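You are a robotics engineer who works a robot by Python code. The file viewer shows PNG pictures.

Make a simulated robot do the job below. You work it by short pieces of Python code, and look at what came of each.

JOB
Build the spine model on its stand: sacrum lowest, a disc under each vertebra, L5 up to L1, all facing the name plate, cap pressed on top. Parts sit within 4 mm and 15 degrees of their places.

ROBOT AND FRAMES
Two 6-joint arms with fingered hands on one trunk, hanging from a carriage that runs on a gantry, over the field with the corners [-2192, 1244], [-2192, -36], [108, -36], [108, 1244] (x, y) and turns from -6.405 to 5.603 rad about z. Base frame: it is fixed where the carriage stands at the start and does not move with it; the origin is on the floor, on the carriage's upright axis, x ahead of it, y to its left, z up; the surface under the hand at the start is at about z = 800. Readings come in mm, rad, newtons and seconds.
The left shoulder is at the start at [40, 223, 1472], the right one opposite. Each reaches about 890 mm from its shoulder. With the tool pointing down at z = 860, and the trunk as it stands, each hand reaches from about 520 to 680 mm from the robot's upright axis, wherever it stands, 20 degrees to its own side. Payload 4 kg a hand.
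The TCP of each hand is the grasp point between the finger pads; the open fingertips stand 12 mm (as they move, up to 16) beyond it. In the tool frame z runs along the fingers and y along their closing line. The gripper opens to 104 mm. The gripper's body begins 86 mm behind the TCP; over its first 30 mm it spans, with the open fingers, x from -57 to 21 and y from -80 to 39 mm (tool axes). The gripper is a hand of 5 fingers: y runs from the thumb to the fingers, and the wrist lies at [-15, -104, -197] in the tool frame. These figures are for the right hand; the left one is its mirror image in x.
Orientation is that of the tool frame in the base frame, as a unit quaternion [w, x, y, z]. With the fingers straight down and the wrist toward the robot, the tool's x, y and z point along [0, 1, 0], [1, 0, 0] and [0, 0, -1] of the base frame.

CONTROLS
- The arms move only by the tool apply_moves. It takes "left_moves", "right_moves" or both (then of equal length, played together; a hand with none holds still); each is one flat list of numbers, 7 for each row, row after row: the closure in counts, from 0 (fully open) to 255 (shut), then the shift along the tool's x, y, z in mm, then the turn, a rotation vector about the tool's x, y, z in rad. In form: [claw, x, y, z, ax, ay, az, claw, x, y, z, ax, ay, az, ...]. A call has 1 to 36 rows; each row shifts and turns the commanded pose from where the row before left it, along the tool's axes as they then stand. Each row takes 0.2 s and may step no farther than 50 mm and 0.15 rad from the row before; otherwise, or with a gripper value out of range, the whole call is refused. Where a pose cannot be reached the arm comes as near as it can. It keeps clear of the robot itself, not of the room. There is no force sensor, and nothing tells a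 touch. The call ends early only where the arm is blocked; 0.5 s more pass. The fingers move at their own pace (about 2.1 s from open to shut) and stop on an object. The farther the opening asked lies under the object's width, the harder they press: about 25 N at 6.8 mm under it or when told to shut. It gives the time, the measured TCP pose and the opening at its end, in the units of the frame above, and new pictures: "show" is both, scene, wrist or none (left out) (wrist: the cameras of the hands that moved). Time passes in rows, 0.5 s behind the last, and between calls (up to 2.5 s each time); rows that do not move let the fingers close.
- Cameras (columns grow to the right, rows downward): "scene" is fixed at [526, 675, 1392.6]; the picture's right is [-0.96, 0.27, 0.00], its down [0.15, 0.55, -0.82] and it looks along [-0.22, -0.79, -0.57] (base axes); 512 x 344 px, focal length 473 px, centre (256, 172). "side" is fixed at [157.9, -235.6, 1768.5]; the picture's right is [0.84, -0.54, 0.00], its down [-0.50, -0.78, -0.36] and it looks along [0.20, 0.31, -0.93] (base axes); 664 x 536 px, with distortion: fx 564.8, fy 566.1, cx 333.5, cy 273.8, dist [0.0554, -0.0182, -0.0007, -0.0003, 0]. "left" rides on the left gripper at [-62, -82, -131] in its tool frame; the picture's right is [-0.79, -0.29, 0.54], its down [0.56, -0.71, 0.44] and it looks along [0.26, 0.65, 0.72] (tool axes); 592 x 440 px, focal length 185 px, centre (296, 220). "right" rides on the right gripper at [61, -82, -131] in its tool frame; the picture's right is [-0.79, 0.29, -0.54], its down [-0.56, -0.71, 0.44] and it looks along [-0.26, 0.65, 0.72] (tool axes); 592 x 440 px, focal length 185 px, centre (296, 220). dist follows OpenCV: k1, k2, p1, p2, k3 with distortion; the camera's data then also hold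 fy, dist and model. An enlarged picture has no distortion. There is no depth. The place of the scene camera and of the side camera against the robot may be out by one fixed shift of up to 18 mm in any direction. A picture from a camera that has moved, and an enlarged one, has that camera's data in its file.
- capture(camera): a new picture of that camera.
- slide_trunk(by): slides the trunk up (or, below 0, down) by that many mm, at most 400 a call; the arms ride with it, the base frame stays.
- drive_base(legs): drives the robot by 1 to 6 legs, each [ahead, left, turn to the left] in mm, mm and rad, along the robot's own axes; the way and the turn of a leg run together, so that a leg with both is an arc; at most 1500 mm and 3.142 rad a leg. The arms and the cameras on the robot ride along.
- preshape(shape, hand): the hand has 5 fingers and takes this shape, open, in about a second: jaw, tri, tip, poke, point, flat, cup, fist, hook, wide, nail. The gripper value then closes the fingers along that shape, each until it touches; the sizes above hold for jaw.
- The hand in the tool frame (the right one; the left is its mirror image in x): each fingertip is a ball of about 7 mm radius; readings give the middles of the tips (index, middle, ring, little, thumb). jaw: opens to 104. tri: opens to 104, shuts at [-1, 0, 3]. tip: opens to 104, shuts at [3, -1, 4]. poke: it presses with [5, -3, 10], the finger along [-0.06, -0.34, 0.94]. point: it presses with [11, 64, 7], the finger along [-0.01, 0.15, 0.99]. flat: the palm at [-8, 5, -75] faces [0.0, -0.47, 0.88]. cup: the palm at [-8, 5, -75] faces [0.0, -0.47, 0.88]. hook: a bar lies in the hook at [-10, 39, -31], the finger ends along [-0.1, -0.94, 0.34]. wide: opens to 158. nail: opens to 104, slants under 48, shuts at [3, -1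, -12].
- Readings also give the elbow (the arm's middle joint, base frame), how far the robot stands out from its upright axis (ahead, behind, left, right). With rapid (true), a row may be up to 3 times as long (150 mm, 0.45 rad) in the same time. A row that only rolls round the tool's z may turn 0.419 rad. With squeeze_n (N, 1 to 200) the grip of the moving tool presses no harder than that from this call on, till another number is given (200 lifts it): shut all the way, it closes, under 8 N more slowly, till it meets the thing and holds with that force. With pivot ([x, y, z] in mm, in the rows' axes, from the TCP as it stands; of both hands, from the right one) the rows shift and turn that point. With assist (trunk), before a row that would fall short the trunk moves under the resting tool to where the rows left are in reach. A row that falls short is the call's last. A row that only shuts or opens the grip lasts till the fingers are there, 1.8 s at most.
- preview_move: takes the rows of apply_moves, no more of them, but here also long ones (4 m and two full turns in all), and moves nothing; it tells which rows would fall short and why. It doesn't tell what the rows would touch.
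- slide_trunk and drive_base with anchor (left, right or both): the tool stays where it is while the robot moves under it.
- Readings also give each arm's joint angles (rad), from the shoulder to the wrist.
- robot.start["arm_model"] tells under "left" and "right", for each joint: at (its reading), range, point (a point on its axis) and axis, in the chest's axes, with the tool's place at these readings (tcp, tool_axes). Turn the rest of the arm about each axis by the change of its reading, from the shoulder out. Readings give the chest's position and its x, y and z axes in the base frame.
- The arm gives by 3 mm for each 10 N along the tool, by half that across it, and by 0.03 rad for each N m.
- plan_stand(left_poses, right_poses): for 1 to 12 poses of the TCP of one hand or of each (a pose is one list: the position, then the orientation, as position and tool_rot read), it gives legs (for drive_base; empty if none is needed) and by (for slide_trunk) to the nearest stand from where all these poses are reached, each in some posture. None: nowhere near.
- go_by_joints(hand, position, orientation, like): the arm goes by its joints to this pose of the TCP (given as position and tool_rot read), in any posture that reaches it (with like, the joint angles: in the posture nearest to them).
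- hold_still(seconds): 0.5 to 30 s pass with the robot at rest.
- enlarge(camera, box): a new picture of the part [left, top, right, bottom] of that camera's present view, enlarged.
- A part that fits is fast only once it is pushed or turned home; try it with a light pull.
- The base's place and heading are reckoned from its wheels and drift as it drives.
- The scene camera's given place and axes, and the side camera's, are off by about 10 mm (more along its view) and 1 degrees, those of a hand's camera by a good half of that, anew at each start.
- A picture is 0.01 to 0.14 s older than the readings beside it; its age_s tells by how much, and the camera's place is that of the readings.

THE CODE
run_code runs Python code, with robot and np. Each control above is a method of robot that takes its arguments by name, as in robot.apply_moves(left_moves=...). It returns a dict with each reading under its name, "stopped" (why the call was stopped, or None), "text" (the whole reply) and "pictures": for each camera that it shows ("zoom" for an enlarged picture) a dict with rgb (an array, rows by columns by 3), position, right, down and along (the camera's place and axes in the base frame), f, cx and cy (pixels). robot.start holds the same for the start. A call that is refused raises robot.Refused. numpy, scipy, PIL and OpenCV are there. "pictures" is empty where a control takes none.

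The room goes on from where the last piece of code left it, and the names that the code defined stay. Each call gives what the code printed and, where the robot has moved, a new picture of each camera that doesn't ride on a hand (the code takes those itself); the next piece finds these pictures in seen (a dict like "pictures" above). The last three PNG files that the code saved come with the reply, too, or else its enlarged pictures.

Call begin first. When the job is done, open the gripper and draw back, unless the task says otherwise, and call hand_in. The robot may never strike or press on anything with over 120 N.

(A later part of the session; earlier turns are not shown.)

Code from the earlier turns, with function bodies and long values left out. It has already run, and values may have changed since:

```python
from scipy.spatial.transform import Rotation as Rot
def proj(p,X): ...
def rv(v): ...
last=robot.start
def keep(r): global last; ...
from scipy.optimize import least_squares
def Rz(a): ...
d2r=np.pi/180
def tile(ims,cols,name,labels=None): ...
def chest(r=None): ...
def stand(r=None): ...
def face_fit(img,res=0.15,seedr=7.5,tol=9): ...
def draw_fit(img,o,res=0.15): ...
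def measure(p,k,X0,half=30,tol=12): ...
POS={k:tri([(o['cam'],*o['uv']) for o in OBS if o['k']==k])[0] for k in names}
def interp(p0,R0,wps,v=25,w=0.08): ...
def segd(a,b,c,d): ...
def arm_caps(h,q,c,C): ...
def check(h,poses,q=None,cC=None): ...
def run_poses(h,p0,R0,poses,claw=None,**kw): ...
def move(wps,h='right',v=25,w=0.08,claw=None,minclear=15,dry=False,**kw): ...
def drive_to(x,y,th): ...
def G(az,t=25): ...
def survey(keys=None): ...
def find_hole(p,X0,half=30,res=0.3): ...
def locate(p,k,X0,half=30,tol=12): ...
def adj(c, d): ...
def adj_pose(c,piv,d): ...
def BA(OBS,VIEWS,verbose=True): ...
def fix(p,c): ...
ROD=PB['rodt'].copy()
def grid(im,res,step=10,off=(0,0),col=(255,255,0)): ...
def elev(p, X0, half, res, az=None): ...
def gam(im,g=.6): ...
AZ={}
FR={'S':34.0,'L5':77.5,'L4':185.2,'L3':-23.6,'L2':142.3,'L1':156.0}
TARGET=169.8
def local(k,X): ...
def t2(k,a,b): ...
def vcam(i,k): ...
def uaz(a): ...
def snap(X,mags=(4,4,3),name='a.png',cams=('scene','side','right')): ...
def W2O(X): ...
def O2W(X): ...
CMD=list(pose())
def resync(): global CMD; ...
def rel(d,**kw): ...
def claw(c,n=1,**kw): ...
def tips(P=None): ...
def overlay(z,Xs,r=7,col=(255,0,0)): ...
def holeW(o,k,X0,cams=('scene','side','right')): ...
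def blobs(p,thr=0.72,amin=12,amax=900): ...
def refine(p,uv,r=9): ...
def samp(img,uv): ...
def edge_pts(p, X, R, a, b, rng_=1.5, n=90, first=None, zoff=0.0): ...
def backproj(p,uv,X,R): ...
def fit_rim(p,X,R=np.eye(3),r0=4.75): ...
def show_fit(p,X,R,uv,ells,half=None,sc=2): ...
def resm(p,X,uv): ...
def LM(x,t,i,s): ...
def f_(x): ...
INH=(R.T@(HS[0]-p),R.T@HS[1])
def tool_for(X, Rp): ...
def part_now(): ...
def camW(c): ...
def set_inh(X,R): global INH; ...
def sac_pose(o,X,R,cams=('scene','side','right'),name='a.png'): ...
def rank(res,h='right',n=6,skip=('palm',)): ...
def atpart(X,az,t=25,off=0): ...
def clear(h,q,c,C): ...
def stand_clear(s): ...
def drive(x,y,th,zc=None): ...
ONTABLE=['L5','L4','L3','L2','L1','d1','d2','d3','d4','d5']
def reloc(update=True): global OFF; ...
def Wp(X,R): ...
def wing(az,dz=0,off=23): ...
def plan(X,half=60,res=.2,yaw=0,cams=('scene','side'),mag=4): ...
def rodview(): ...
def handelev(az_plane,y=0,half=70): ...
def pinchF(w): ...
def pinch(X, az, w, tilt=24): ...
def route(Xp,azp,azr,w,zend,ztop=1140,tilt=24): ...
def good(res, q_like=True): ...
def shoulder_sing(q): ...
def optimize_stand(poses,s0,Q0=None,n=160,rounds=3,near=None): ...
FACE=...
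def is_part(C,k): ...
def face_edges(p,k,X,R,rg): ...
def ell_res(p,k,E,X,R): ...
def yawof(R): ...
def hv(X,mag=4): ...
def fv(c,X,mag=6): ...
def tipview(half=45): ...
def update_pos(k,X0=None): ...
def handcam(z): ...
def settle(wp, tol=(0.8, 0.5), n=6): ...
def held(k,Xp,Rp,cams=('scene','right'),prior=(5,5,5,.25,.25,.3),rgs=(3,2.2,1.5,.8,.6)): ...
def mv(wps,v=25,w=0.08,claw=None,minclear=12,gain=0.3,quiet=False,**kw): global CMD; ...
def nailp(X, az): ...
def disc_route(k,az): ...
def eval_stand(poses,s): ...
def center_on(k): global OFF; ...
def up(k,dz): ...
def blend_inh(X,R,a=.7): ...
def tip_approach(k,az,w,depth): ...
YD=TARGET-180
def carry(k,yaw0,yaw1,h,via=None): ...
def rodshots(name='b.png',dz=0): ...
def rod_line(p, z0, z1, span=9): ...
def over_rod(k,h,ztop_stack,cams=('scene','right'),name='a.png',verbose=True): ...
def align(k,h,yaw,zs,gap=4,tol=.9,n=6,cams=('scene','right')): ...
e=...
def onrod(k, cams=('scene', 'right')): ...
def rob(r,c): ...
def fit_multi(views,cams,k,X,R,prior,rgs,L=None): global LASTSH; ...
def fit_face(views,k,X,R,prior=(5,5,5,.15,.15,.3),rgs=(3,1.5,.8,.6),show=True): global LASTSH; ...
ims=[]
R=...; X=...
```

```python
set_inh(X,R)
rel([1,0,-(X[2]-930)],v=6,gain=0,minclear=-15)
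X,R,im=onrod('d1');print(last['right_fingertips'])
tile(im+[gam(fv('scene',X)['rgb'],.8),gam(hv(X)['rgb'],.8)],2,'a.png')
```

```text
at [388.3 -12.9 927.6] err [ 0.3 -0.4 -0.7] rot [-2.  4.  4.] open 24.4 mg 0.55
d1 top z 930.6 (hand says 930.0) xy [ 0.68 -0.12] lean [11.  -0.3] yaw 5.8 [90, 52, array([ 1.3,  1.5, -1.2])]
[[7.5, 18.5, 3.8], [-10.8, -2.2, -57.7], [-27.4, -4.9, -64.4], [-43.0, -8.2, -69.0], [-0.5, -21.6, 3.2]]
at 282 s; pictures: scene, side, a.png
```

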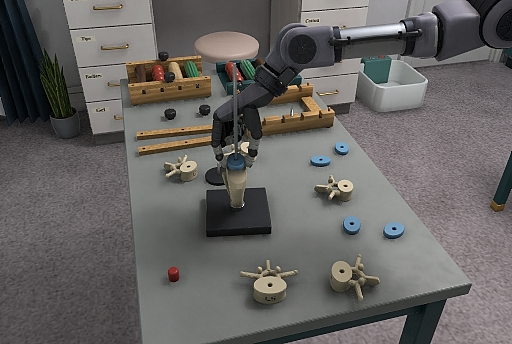

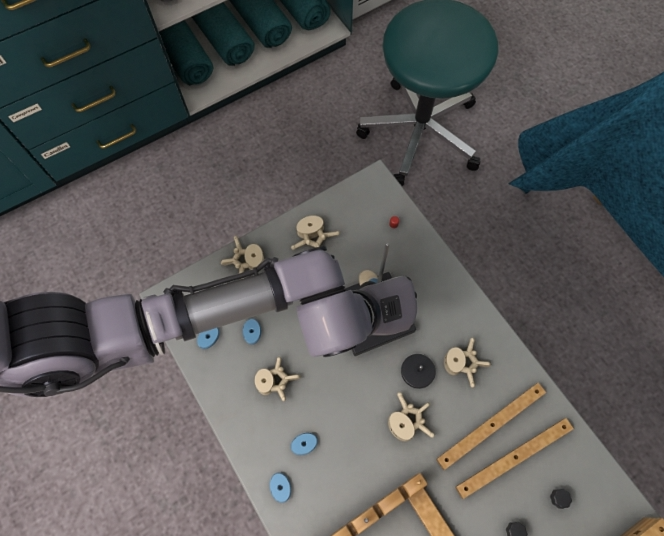

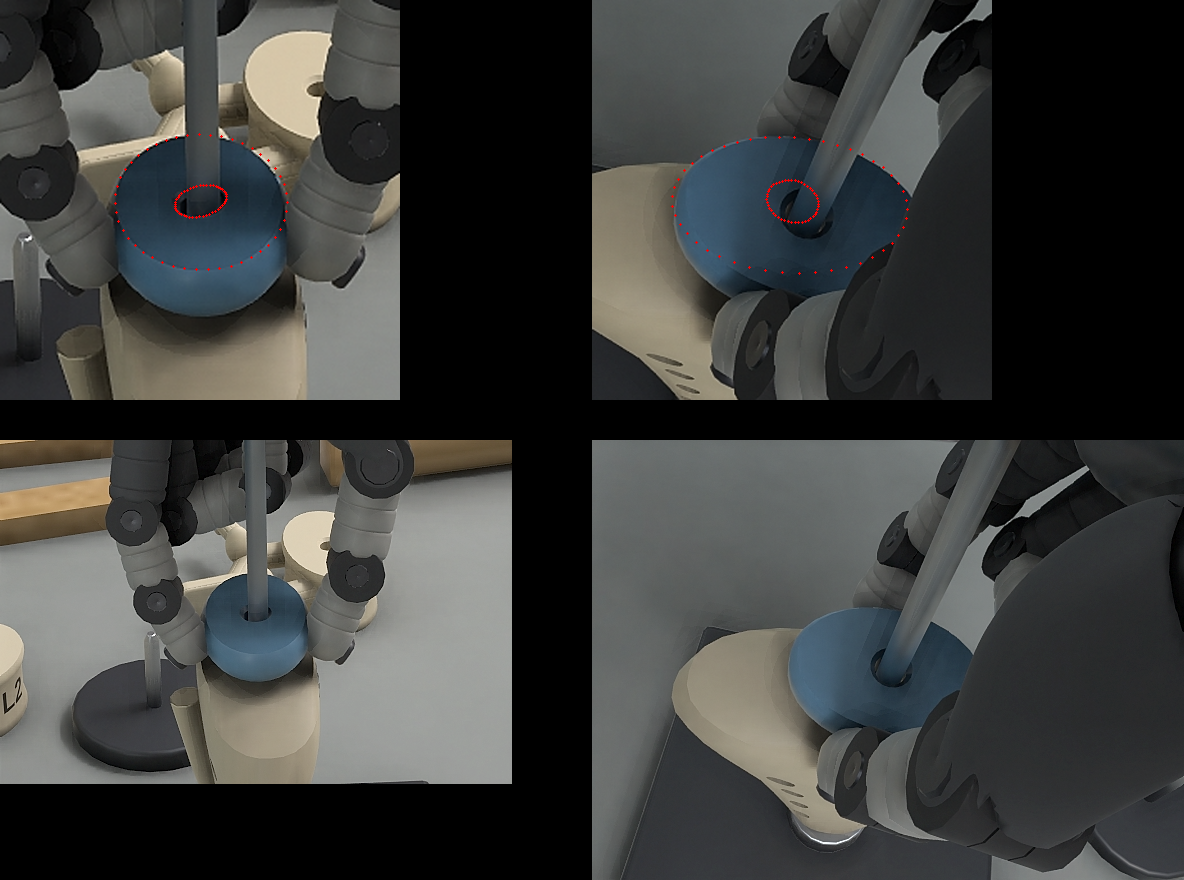

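```python
NOHOLE=False
_fe=face_edges
def face_edges(p,k,X,R,rg):
    E=_fe(p,k,X,R,rg)
    if NOHOLE and len(E):
        E=E[E[:,0]==0]
        a,b=proj(p,X),proj(p,X+[0,0,30]);d=(b-a)/np.linalg.norm(b-a);mm=p['f']/((X-p['position'])@p['along'])
        q=E[:,1:]-a;E=E[~((q@d>0)&(np.abs(q@[d[1],-d[0]])<6.5*mm))]
    return E
def onrod(k,cams=('scene','right'),X0=None,R0=None,prior=(.4,.4,3,.03,.03,.1)):
    global NOHOLE
    Xp,Rp=part_now()
    if X0 is not None: Xp,Rp=np.array(X0,float),R0
    vs=[hv(Xp) if c=='right' else fv(c,Xp) for c in cams];NOHOLE=True
    try: X,R,inl,ims=fit_multi(vs,cams,k,np.r_[ROD[:2],Xp[2]],Rp,prior,(2,1.4,.8,.6))
    finally: NOHOLE=False
    print(k,'top z %.1f (expected %.1f)'%(X[2],Xp[2]),'xy',(X-ROD)[:2],'lean',(R[:2,2]/d2r).round(1),'yaw',round(yawof(R),1),inl);return X,R,ims
X,R,im=onrod('d1',X0=[*ROD[:2],931],R0=Rz(YD*d2r));set_inh(X,R)
rel([-.5,0,-(X[2]-924.3)],v=2.5,gain=0,minclear=-15)
X,R,im2=onrod('d1')
claw(175);claw(158)
def retreat(az,up1=14,back=75,up2=45):
    rel([0,0,up1]+4*uaz(az),v=6,minclear=-15,gain=0)
    rel(back*uaz(az)+[0,0,up2],v=15,minclear=-15)
retreat(TARGET-270)
X,R,im3=onrod('d1',cams=('scene',),X0=[*ROD[:2],924],R0=Rz(YD*d2r))
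tile(im+im2+im3,3,'a.png')
```

```text
d1 top z 930.5 (expected 931.0) xy [ 0.89 -0.21] lean [0.  0.1] yaw -9.8 [80, 47, array([-1.7, -0.3,  0.4])]
at [387.4 -12.4 921.9] err [-0.1  0.1 -0.3] rot [-2.  4.  4.] open 24.4 mg 0.55
d1 top z 925.0 (expected 924.3) xy [ 0.12 -0.12] lean [ 0.8 -0.1] yaw -8.2 [88, 43, array([-2.5, -0.1, -0.6])]
open 30.4 [[7.8, 23.2, 5.7], [-10.6, -4.4, -48.3], [-25.6, -6.8, -56.5], [-41.9, -8.7, -61.8], [0.6, -24.0, 3.4]]
open 35.1 [[7.6, 26.0, 4.8], [-9.8, -3.8, -46.8], [-26.8, -7.2, -55.0], [-41.6, -10.2, -62.9], [0.2, -27.4, 3.6]]
at [386.4 -15.7 935.1] err [-0.4  0.8 -1.1] rot [-2.  4.  4.] open 35.1 mg 0.55
at [372.6 -89.5 979.8] err [-0.9  0.8 -1.4] rot [-0.  5.  2.] open 35.1 mg 0.58
d1 top z 924.3 (expected 924.0) xy [-0.29  0.07] lean [ 0.1 -0.1] yaw -9.6 [84, array([0., 0., 0.])]
at 292 s; pictures: scene, side, a.png
```

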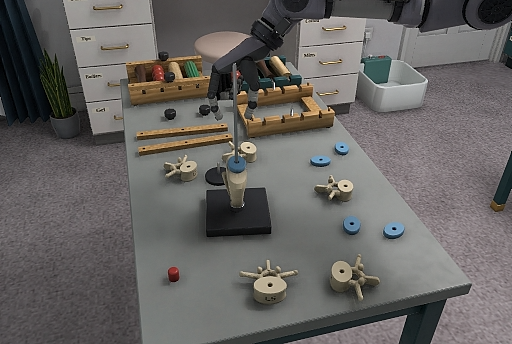

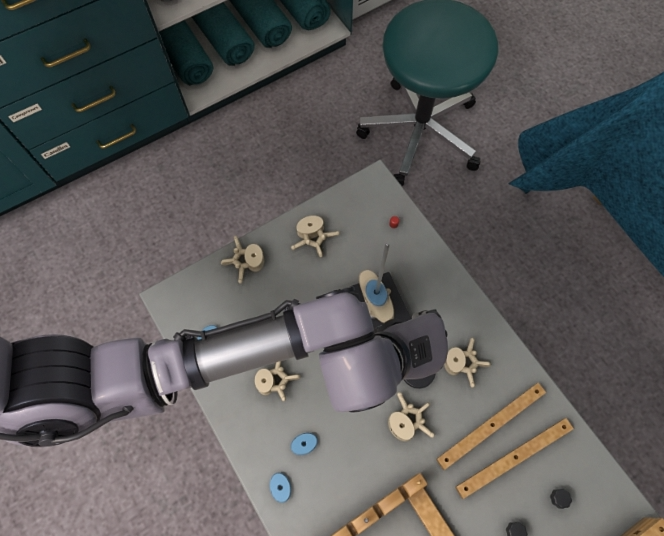

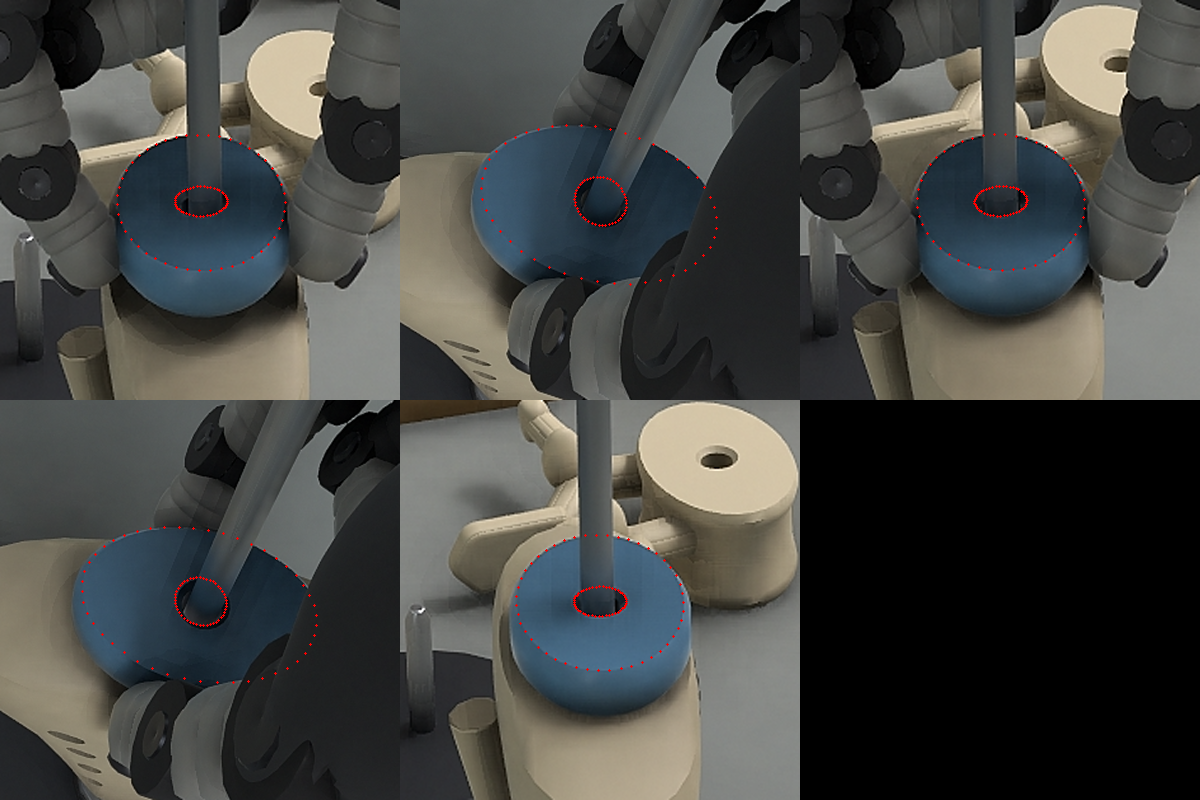

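```python
ONTABLE.remove('d1')
WID={k:FACE[k][1]-.8 for k in ('L5','L4','L3','L2','L1')}
a,b,c=route([*POS['L5'][:2],817],FR['L5']-180,YD,50,942,ztop=1145)
Bp=optimize_stand(a,[-200,400,.3,1450]);Br=optimize_stand(b[-1:]+c,[-120,80,.52,1450]);Ball=optimize_stand(a+b+c,[-150,150,.5,1450])
```

```text
stand [-250.37  475.84    0.17 1340.98] score 0.64 margin 0.67 clear 45 sv 0.44 [ 0.21  0.32  1.35  0.37 -0.86  0.58] [ 0.27  0.48  1.81  0.44 -1.34  0.78]
stand [-175.64   79.27    0.6  1532.92] score 0.63 margin 0.63 clear 44 sv 0.29 [ 0.03  1.01  1.79  1.63 -1.32 -0.36] [ 0.22  0.54  1.08  1.28 -1.32 -0.94]
stand [-226.31  179.11    0.52 1417.02] score 0.32 margin 0.33 clear 22 sv 0.14 [ 0.08 -0.    1.25 -0.37 -0.68  1.22] [ 0.37  0.72  1.09  1.38 -1.57 -0.91]
at 292 s; pictures: none, as the robot has not moved
```

```python
def tip_clear(poses,rad=65):
    rt=W2O(ROD);m=1e9
    for p,R in poses:
        dxy=np.hypot(*(p-rt)[:2]);m=min(m,max(dxy-rad,p[2]-30-rt[2]),p[2]-850)
    return m
def free_path(target,level=True):
    # a checked path to the target pose (odometry frame), hand and load clear of the rod
    p0,R0=CMD;p1,R1=target;d=Rot.from_matrix(R0.T@R1).as_rotvec();c,C=chest();best=None
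    q0=np.array(last['right_joint angles']);fwd=C[:,0];cands=[[target]]
    zt=max(p0[2],p1[2])
    for zz in (zt,max(zt,1165),max(zt,1200)):
        for s in (0,.25,.5,.75,1):
            for push in ((0,0),(70,0),(-70,0),(0,70),(0,-70),(70,-70)):
                m=p0+(p1-p0)*s+C@[*push,0];m[2]=zz;cands.append([(m,R0@rv(d*s)),target])
    for zz in (1165,1200):
        cands.append([(np.r_[p0[:2],zz],R0),(np.r_[p1[:2],max(zz,p1[2])],R1),target])
    for wps in cands:
        ps=interp(p0,R0,wps,45,.15);tc=tip_clear(ps[1:] or ps)
        if tc<5: continue
        ck=check('right',ps)
        if not ck['ok']: continue
        L=sum(np.linalg.norm(a[0]-b[0]) for a,b in zip([CMD]+wps[:-1],wps))
        sc=min(ck['margin']/.25,ck['s5']/.3,min(ck['clear'].values())/35,1)-L/5000
        if best is None or sc>best[0]: best=(sc,wps,ck)
        if sc>1-L/5000-1e-6: break
    if best is None or min(best[2]['clear'].values())<20 or best[2]['margin']<.05: raise RuntimeError(f'no free path {best and best[2]}')
    return best[1]
def transfer(s,target,v=30):
    # target: world tool pose to be held after the drive (high enough to pass the rod)
    s0=stand();zc=max(s0[3],s[3],1490);p,R=Wp(*target)
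    if CMD[0][2]<900: rel([0,0,900-CMD[0][2]],v=20,minclear=0,quiet=True)
    if zc>s0[3]+3:
        keep(robot.slide_trunk(by=float(zc-s0[3])));resync();s0=stand()
    Q=Rz(s0[2]-s[2]);pp=Q@(p-[s[0],s[1],0])+[s0[0],s0[1],0];pp[2]=p[2]+(s0[3]-s[3])
    mv(free_path((pp,Q@R)),v=v,w=.1,quiet=True)
    drive(*s);reloc()
SP=[-230,400,.22,1440];print(eval_stand(a,SP))
AZP=FR['L5']-180
transfer(SP,pinch([*POS['L5'][:2],1130],AZP,50))
claw(105)
mv(free_path(Wp(*pinch(up('L5',70),AZP,50))),v=25)
reloc();tile(center_on('L5'),1,'a.png')
```

```text
(np.float64(0.56), 44, np.float64(0.36))
stand [-229.4   398.9     0.21 1439.7 ] clear 37 tcp [ 382.   183.5 1133.7]
reloc ['L4', 'L3'] OFF [-0.69  3.33] -0.09 rms 0.8
open 62.0 [[9.2, 36.1, 5.1], [-9.8, -3.8, -46.8], [-26.8, -7.2, -55.0], [-41.6, -10.2, -62.9], [-0.2, -38.6, 3.2]]
at [379.  192.5 895.6] err [-0.9  1.2 -0.1] rot [ 4. -1.  3.] open 62.5 mg 0.54
no landmark
L5 seen at [ 0.78 -2.58  0.  ] yaw -0.3 [84]
at 302 s; pictures: scene, side, a.png
```

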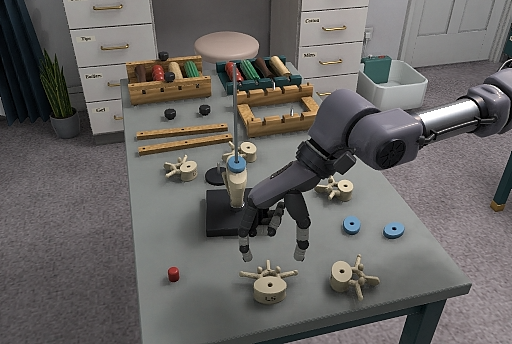

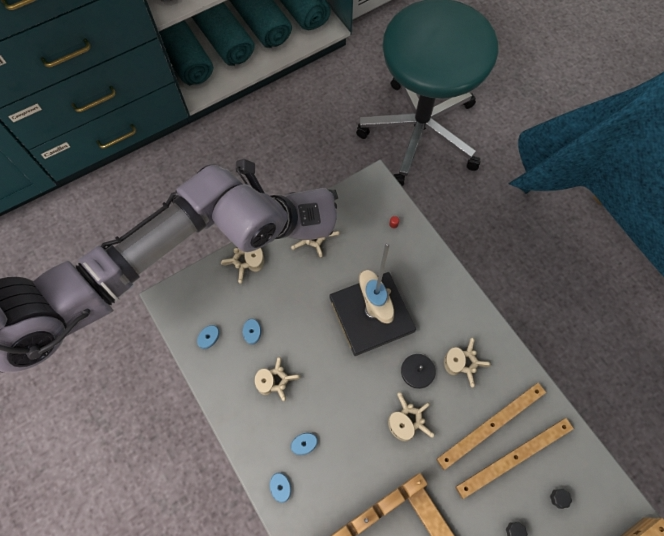

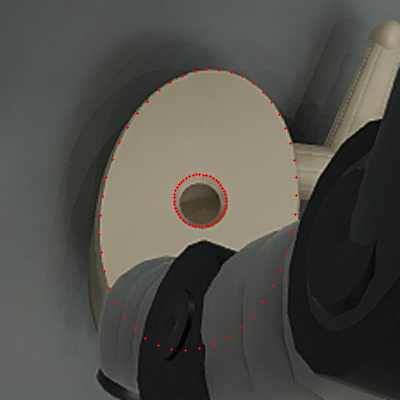

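```python
def vert_approach(k,az,back=2.0,depth=6.0):
    w=WID[k];P=lambda dz:Wp(*pinch(up(k,dz)-back*uaz(FR[k]),az,w))
    mv([P(30)],v=15,minclear=0);center_on(k)
    mv([P(12)],v=8,minclear=0);ims=center_on(k)
    mv([P(-depth)],v=5,minclear=0);ims+=center_on(k)
    settle(P(-depth),tol=(.9,.7),n=4)
    return ims
ims=vert_approach('L5',AZP)
o=snap(up('L5',5),(5,5,3),None)
tile([gam(o[c]['rgb'],.8) for c in o],3,'a.png')
```

```text
at [380.5 187.7 853.9] err [ 0.4  0.4 -1.8] rot [6. 1. 3.] open 62.5 mg 0.57
L5 seen at [1.01 0.56 0.  ] yaw 0.4 [106]
at [382.  187.1 837.8] err [ 1.1 -0.6  0.1] rot [-3.  2.  2.] open 62.5 mg 0.56
L5 seen at [-0.02 -1.1   0.  ] yaw -1.1 [88]
at [381.3 186.4 818.1] err [ 0.4 -0.5 -1.6] rot [-3.  2.  2.] open 62.5 mg 0.55
L5 seen at [ 1.02 -1.43  0.  ] yaw -0.8 [104]
settled 3 [-0.2 -0.8  1. ]
at 308 s; pictures: scene, side, a.png
```

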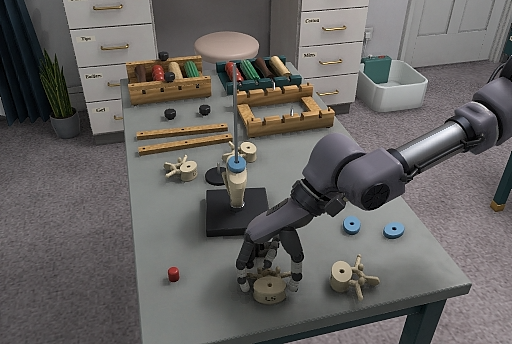

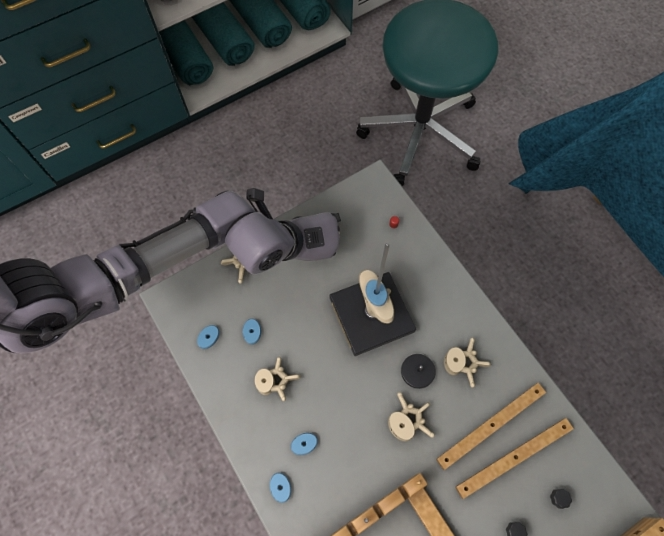

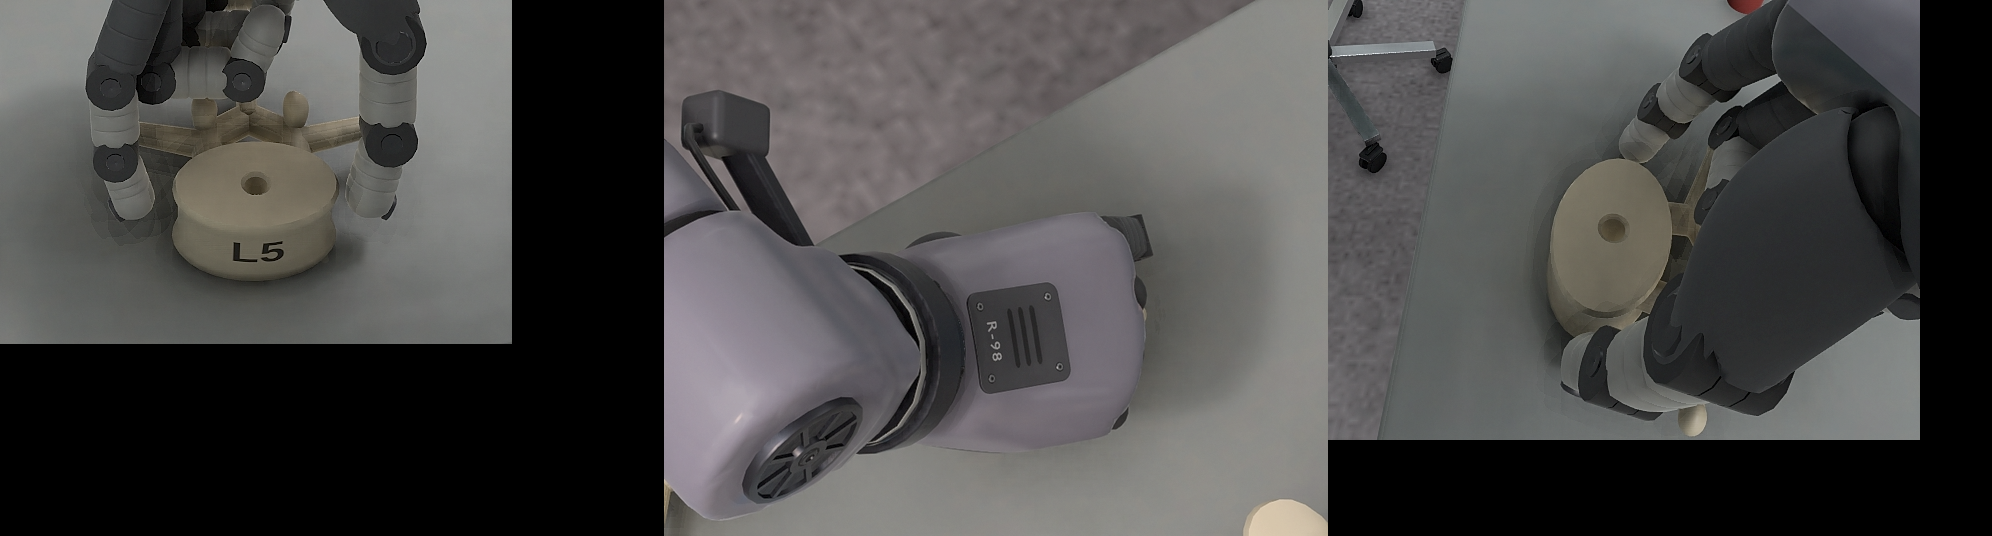

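```python
claw(255,2,squeeze_n=7.5)
X,R,ims,vs=held('L5',POS['L5'],Rz(FR['L5']*d2r));set_inh(X,R)
rel([0,0,6],v=3,minclear=0,gain=0);rel([0,0,30],v=8,minclear=0,gain=0)
X,R,ims2,vs2=held('L5',*part_now());print(last['right_fingertips'])
tile(ims+ims2,4,'a.png')
```

```text
open 47.3 [[7.8, 28.4, 4.2], [-9.4, -3.6, -54.3], [-25.6, -7.5, -62.9], [-42.1, -9.8, -66.8], [-0.5, -32.5, 3.8]]
L5 d [0.7  0.55 1.65] lean [-0.53  0.06] yaw 78.0 [118, 124, array([-1.2,  1.4, -0.1])]
at [380.1 184.9 824.2] err [-1.5 -0.6 -1.8] rot [-1. -4. -3.] open 46.9 mg 0.56
at [382.  185.  855.7] err [ 0.4 -0.5 -0.3] rot [-2.  0. -1.] open 46.9 mg 0.56
L5 d [ 0.01 -0.57 -0.84] lean [-0.54 -2.3 ] yaw 76.6 [119, 128, array([-1.6,  0.3,  0.6])]
[[7.8, 28.4, 4.2], [-10.3, -3.3, -57.9], [-26.2, -3.9, -64.7], [-43.1, -8.3, -69.9], [-0.1, -32.7, 2.6]]
at 312 s; pictures: scene, side, a.png
```

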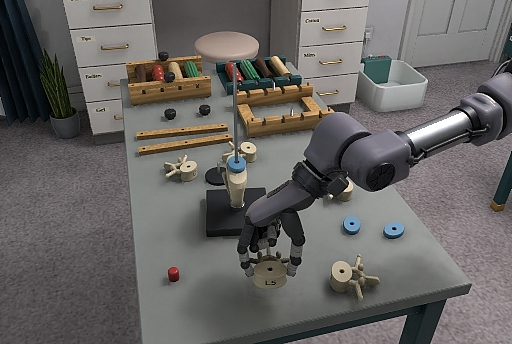

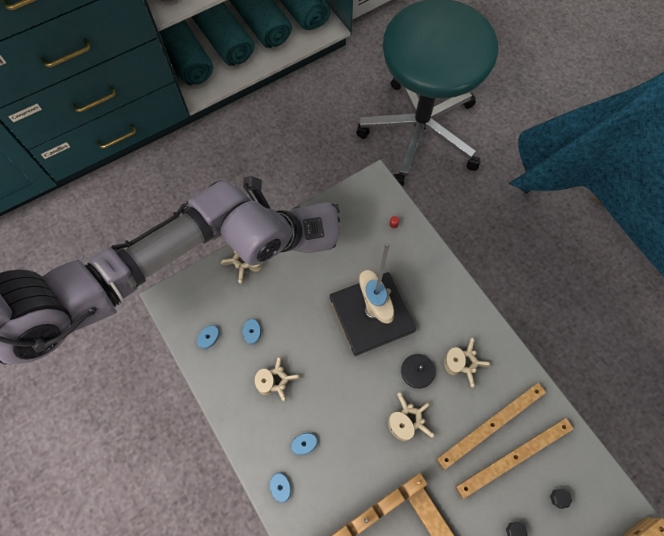

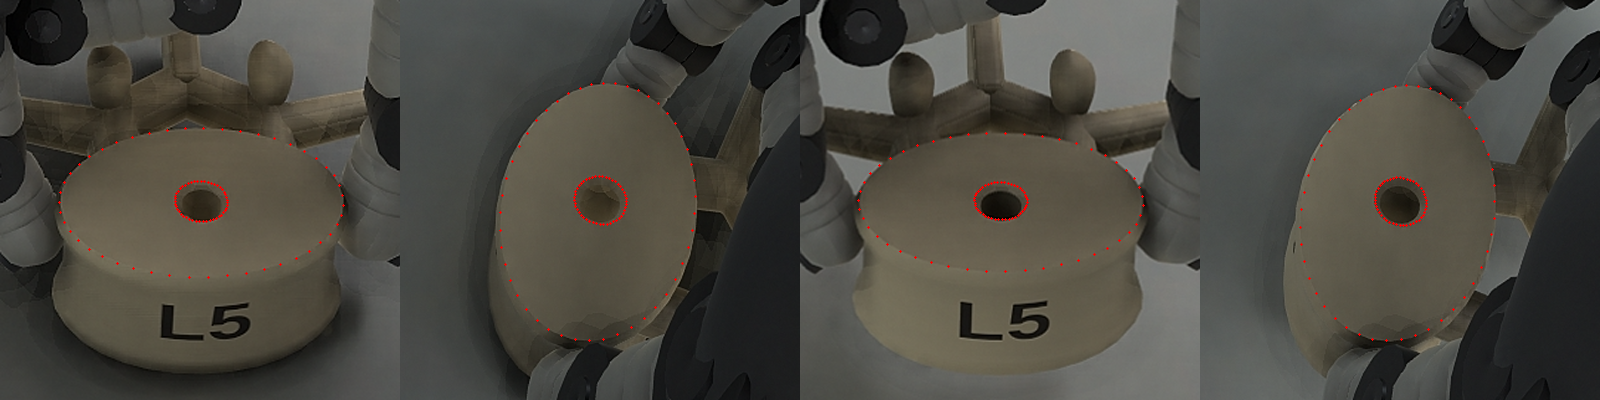

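```python
blend_inh(X,R);ONTABLE.remove('L5')
claw(255,1,squeeze_n=12)
def tool_W(X,Rp):
    Ro=Rp@INH[1].T;return np.array(X,float)-Ro@INH[0],Ro
SR=[-175,80,.6,1530]
transfer(SR,tool_W(ROD+[0,0,26+70],Rz(TARGET*d2r)),v=22)
mv([tool_for(ROD+[0,0,26+15],Rz(TARGET*d2r))],v=12)
X,R,ims,vs=held('L5',*part_now(),cams=('scene','side','right'),prior=(5,5,5,.25,.25,.1),rgs=(4,3,2.2,1.5,.8,.6));print(X-ROD)
tile(ims,3,'a.png');rodshots(dz=20)
```

```text
open 44.6 [[7.8, 28.4, 4.2], [-10.3, -3.3, -57.9], [-26.7, -4.3, -65.0], [-43.5, -7.4, -70.5], [-1.3, -32.3, 2.2]]
stand [-172.7   83.3    0.6 1530.6] clear 51 tcp [ 398.5   -9.6 1202.1]
reloc ['L3', 'L2', 'L1', 'd2', 'd3', 'd4', 'd5'] OFF [ 0.08 -0.87] -0.02 rms 0.36
at [ 394.3  -14.9 1147.5] err [-1.4 -0.4  0.6] rot [3. 1. 0.] open 44.4 mg 0.67
L5 d [ 1.18 -2.68  1.04] lean [ 0.86 -0.42] yaw 170.8 [82, 157, 142, array([-0.7,  0.3, -1.4])]
[ 0.76 -2.8  42.21]
at 323 s; pictures: scene, side, a.png, b.png
```

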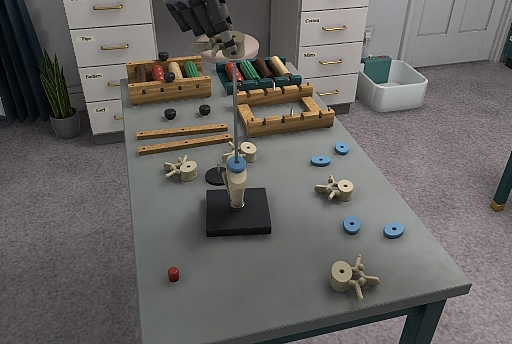

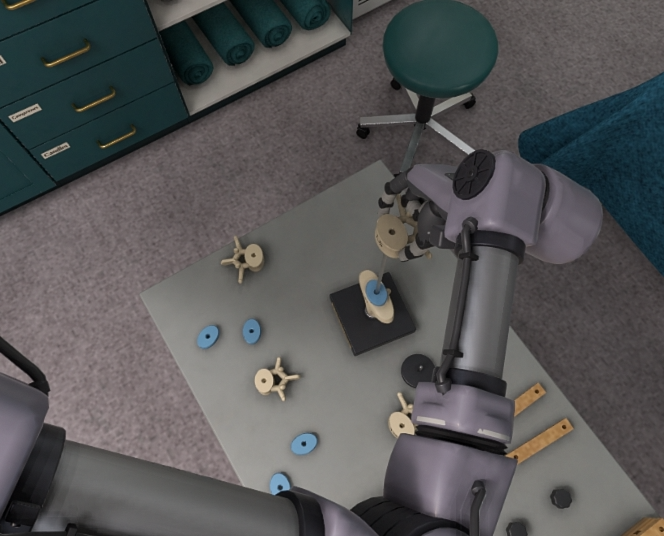

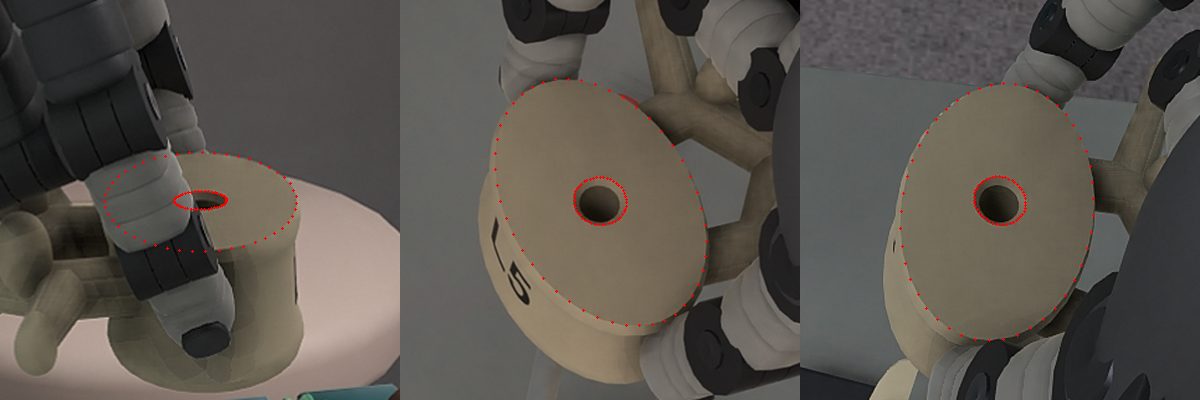

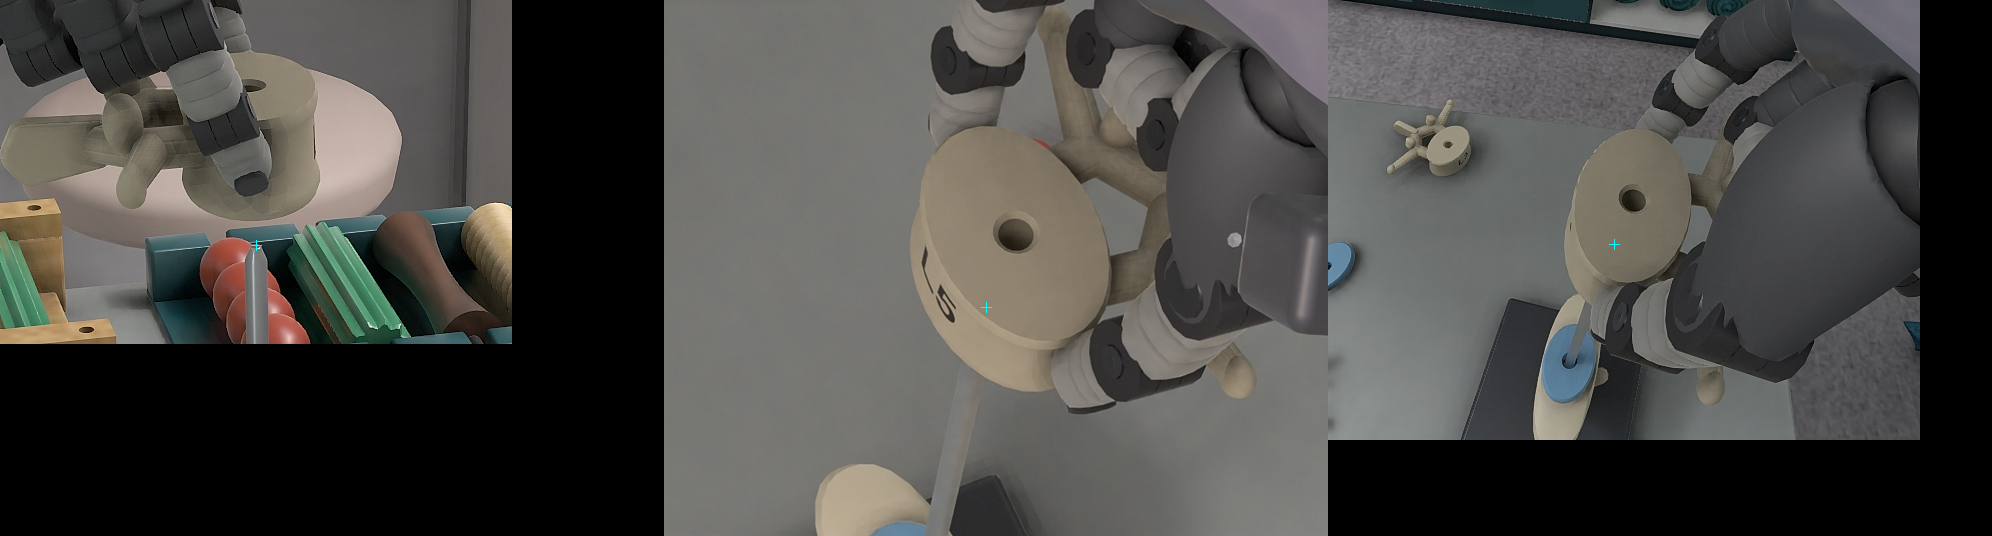

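```python
C3=('scene','side','right')
def over3(k,h,cams=C3,name='a.png'):
    Xp,Rp=part_now();vs=[hv(Xp) if c=='right' else fv(c,Xp) for c in cams]
    X,R,inl,ims=fit_multi(vs,cams,k,Xp,Rp,(5,5,5,.1,.1,.1),(3,2.2,1.5,.8,.6))
    e=X-h*R[:,2]-ROD;print(k,'bottom-rod',e,'lean',(R[:2,2]/d2r).round(1),'yaw',round(yawof(R),1),inl,'vs hand',(X-Xp).round(1))
    if name: tile(ims,3,name)
    return X,R,e
def align3(k,h,yaw,gap=4,tol=.8,n=7,cams=C3):
    for i in range(n):
        X,R,e=over3(k,h,cams)
        if np.hypot(*e[:2])<tol and abs(e[2]-gap)<2.5 and np.hypot(*R[:2,2])<1.2*d2r: blend_inh(X,R,.3);return True
        blend_inh(X,R,.9 if i==0 else .6);mv([tool_for(ROD+[0,0,h+gap],Rz(yaw*d2r))],v=4,gain=0,quiet=True)
    return False
def start_on(k,h,cams=C3):
    rel([0,0,-9],v=2,gain=0,minclear=-15,quiet=True)
    X,R,e=over3(k,h,cams)
    if e[2]<-2.5 and np.hypot(*R[:2,2])<4*d2r:
        rel([0,0,-13],v=2.5,gain=0,minclear=-15,quiet=True);X,R,e=over3(k,h,cams)
    return X,R,e
if align3('L5',26,TARGET): X,R,e=start_on('L5',26)
```

```text
L5 bottom-rod [ 0.38 -2.62 16.21] lean [ 0.9 -0.4] yaw 170.7 [80, 155, 140, array([-0.7,  0.3, -1.4])] vs hand [ 1.2 -2.7  1. ]
L5 bottom-rod [ 0.41 -0.2   4.08] lean [0.  0.2] yaw 169.9 [90, 146, 136, array([ 0.1,  0.9, -0.9])] vs hand [ 0.4 -0.1  0.1]
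L5 bottom-rod [-0.29  0.02 -4.57] lean [0.4 0.4] yaw 168.9 [91, 153, 142, array([-0.8,  0.5, -0.7])] vs hand [-0.2  0.2  0.4]
L5 bottom-rod [  0.11  -0.34 -17.35] lean [0.2 0.5] yaw 168.9 [91, 153, 146, array([0.4, 0.2, 0.3])] vs hand [ 0.1 -0.1  0.6]
at 327 s; pictures: scene, side, a.png
```

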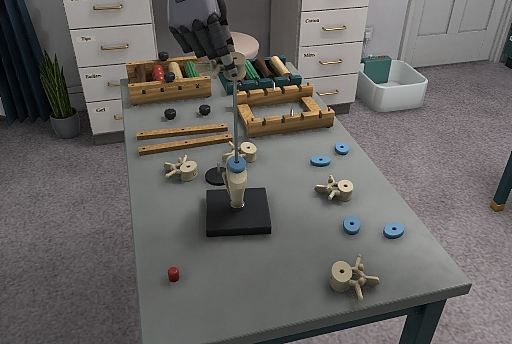

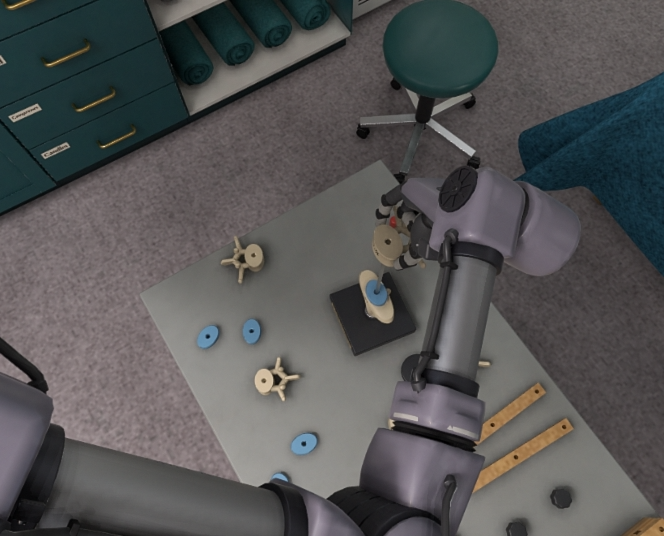

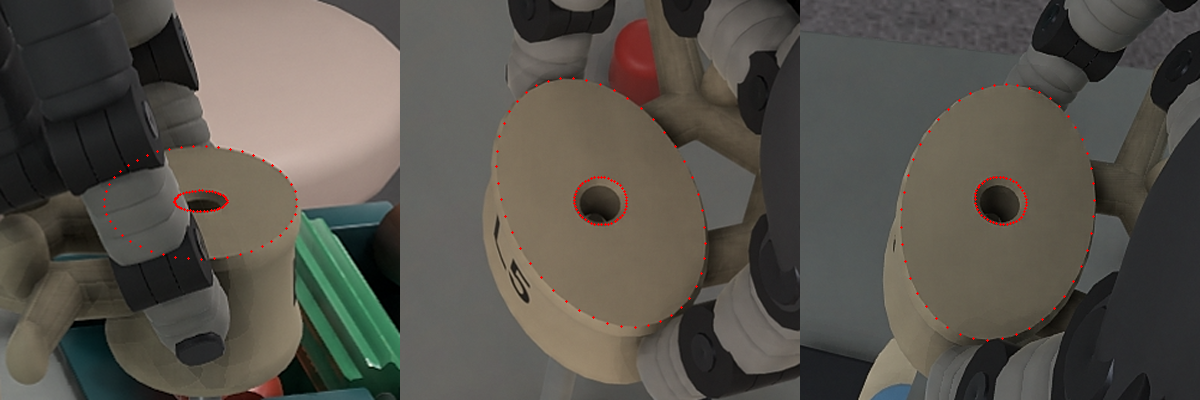

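```python
def slide_down(k,ztop,cams=C3,step=45,stop=5):
    ims=[]
    while True:
        z=part_now()[0][2]
        if z<ztop+stop+.1: break
        rel([0,0,-min(step,z-ztop-stop)],v=7,gain=0,minclear=-15,quiet=True)
        X,R,ims=onrod(k,cams)
        if abs(X[2]-part_now()[0][2])>3.5: tile(ims,3,'a.png');raise RuntimeError('part lags')
    return X,R,ims
def seat(k,X,R,ztop,az,opens,cams=C3,yaw=None):
    Xp,Rp=part_now();dy=0 if yaw is None else (yaw-yawof(R)+90)%180-90
    p,Rt=CMD;c=W2O(Xp);Q=Rz(dy*d2r if abs(dy)>1.5 else 0)
    mv([(c+Q@(p-c)-[0,0,(X[2]+Xp[2])/2-ztop+.2],Q@Rt)],v=2.5,w=.03,gain=0,minclear=-15)
    X,R,im=onrod(k,cams)
    for c_ in opens: claw(c_)
    return im
X,R,ims=slide_down('L5',950.3)
ims=seat('L5',X,R,950.3,YD,(125,108),yaw=TARGET)
tile(ims,3,'a.png');rodshots(dz=-160)
```

```text
L5 top z 1072.9 (expected 1074.2) xy [-0.12  0.66] lean [-0.4  0.9] yaw 169.2 [44, 100, 85, array([ 0.3,  0.8, -0.5])]
L5 top z 1028.4 (expected 1029.2) xy [-0.72  0.03] lean [-0.1  0.3] yaw 169.2 [51, 103, 84, array([ 0.9,  1. , -0.9])]
L5 top z 983.6 (expected 984.2) xy [-0.73  0.07] lean [-0.3  0.3] yaw 169.4 [43, 100, 81, array([-0.1, -0.5,  0.1])]
L5 top z 955.2 (expected 955.3) xy [-0.6  -0.55] lean [-0.2  0.3] yaw 169.1 [55, 102, 90, array([-1.9,  0.4,  0.2])]
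at [394.3 -12.4 944.2] err [-0.4 -0.2  0.1] rot [-3.  2. -4.] open 44.0 mg 0.72
L5 top z 950.3 (expected 950.2) xy [-0.7  -0.06] lean [-0.3  0.3] yaw 169.1 [57, 99, 90, array([-0.2,  2.1, -0.1])]
open 54.8 [[8.8, 33.3, 4.1], [-10.0, -3.1, -53.8], [-26.7, -5.2, -60.8], [-42.6, -8.6, -66.2], [-0.2, -34.2, 2.7]]
open 60.9 [[9.0, 36.1, 4.7], [-10.0, -4.3, -47.8], [-26.5, -6.4, -55.5], [-42.1, -10.1, -62.2], [-0.3, -38.1, 3.0]]
at 336 s; pictures: scene, side, a.png, b.png
```

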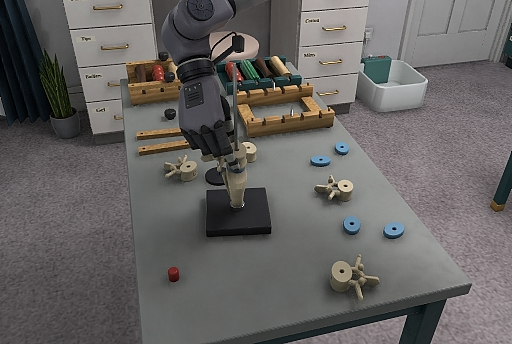

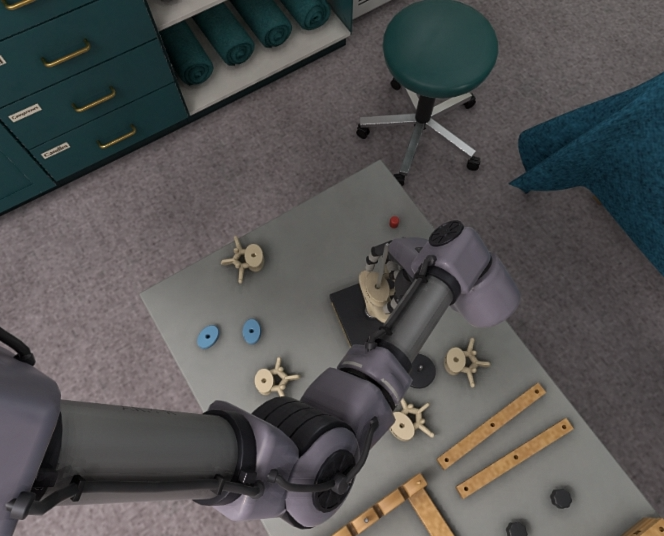

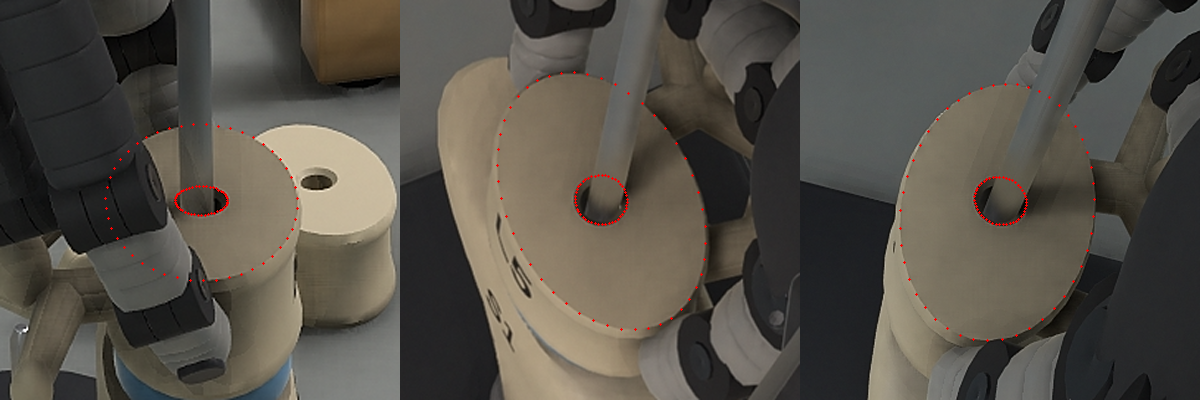

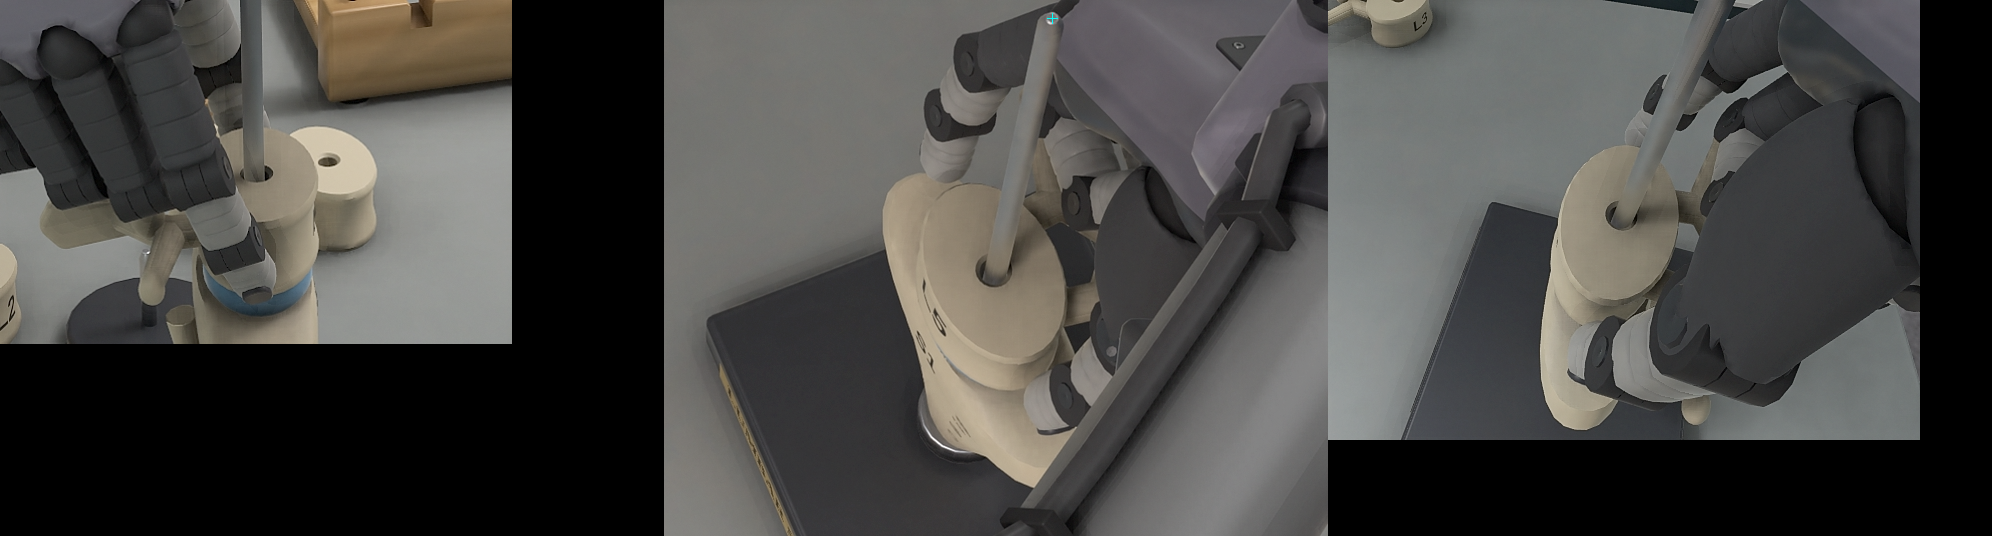

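```python
def retreat(az,up1=32,back=70,up2=50):
    rel([0,0,up1]+3*uaz(az),v=7,minclear=-15,gain=0,quiet=True)
    rel(back*uaz(az)+[0,0,up2],v=15,minclear=-15)
retreat(YD)
X,R,im3=onrod('L5',cams=('scene','side'),X0=[*ROD[:2],950.3],R0=Rz(TARGET*d2r));tile(im3,2,'a.png')
ims=update_pos('d2')
PAZ=AZ['d2']-90
DAZ={'d3':AZ['d3']-90,'d5':AZ['d5']-90,'d4':AZ['d4']-270}
STN={}
for k,az in list(DAZ.items())+[('d4',AZ['d4']-90)]:
    a,b=disc_route(k,az);a[-1]=nailp([*POS['d2'][:2],818],PAZ);b[0]=pinch(up('d2',6),PAZ,32)
    print(k,round(az));STN[k,round(az)]=optimize_stand(a+b,[-250,420,-.15,1420],n=200)
```

```text
at [ 465.4  -26.  1026.8] err [-1.1 -0.8  0.7] rot [-2. -1. -6.] open 61.5 mg 0.57
L5 top z 950.4 (expected 950.3) xy [-0.62 -0.07] lean [-0.3  0.1] yaw 168.7 [84, 84, array([0., 0., 0.])]
d2 moved [ 0.05 -0.16  0.  ] az -27.0 [160]
d3 -156
stand [-318.76  298.11    0.24 1526.98] score 0.12 margin 0.20 clear 8 sv 0.10 [ 0.15 -0.13  0.65 -0.94 -1.06  2.17] [-0.17  0.11  1.42 -0.28 -0.6   1.26]
d5 -103
stand [-165.08  546.51   -0.31 1346.03] score 0.52 margin 0.52 clear 36 sv 0.26 [ 0.18  0.71  1.06  0.94 -0.74 -0.37] [-0.1   0.47  1.93  0.5  -1.09  0.64]
d4 -190
stand [-130.55  345.64    0.25 1389.87] score 0.16 margin 0.25 clear 12 sv 0.22 [-0.51  0.51  1.67 -0.02 -1.57  2.31] [-0.9   0.3   2.22 -0.34 -0.74  1.51]
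d4 -10
stand [-187.91  418.66   -0.09 1355.5 ] score 0.34 margin 0.34 clear 28 sv 0.16 [ 0.41  0.67  0.79  1.25 -1.53 -1.89] [-0.34  0.28  2.15  0.14 -1.09  0.87]
at 339 s; pictures: scene, side, a.png
```

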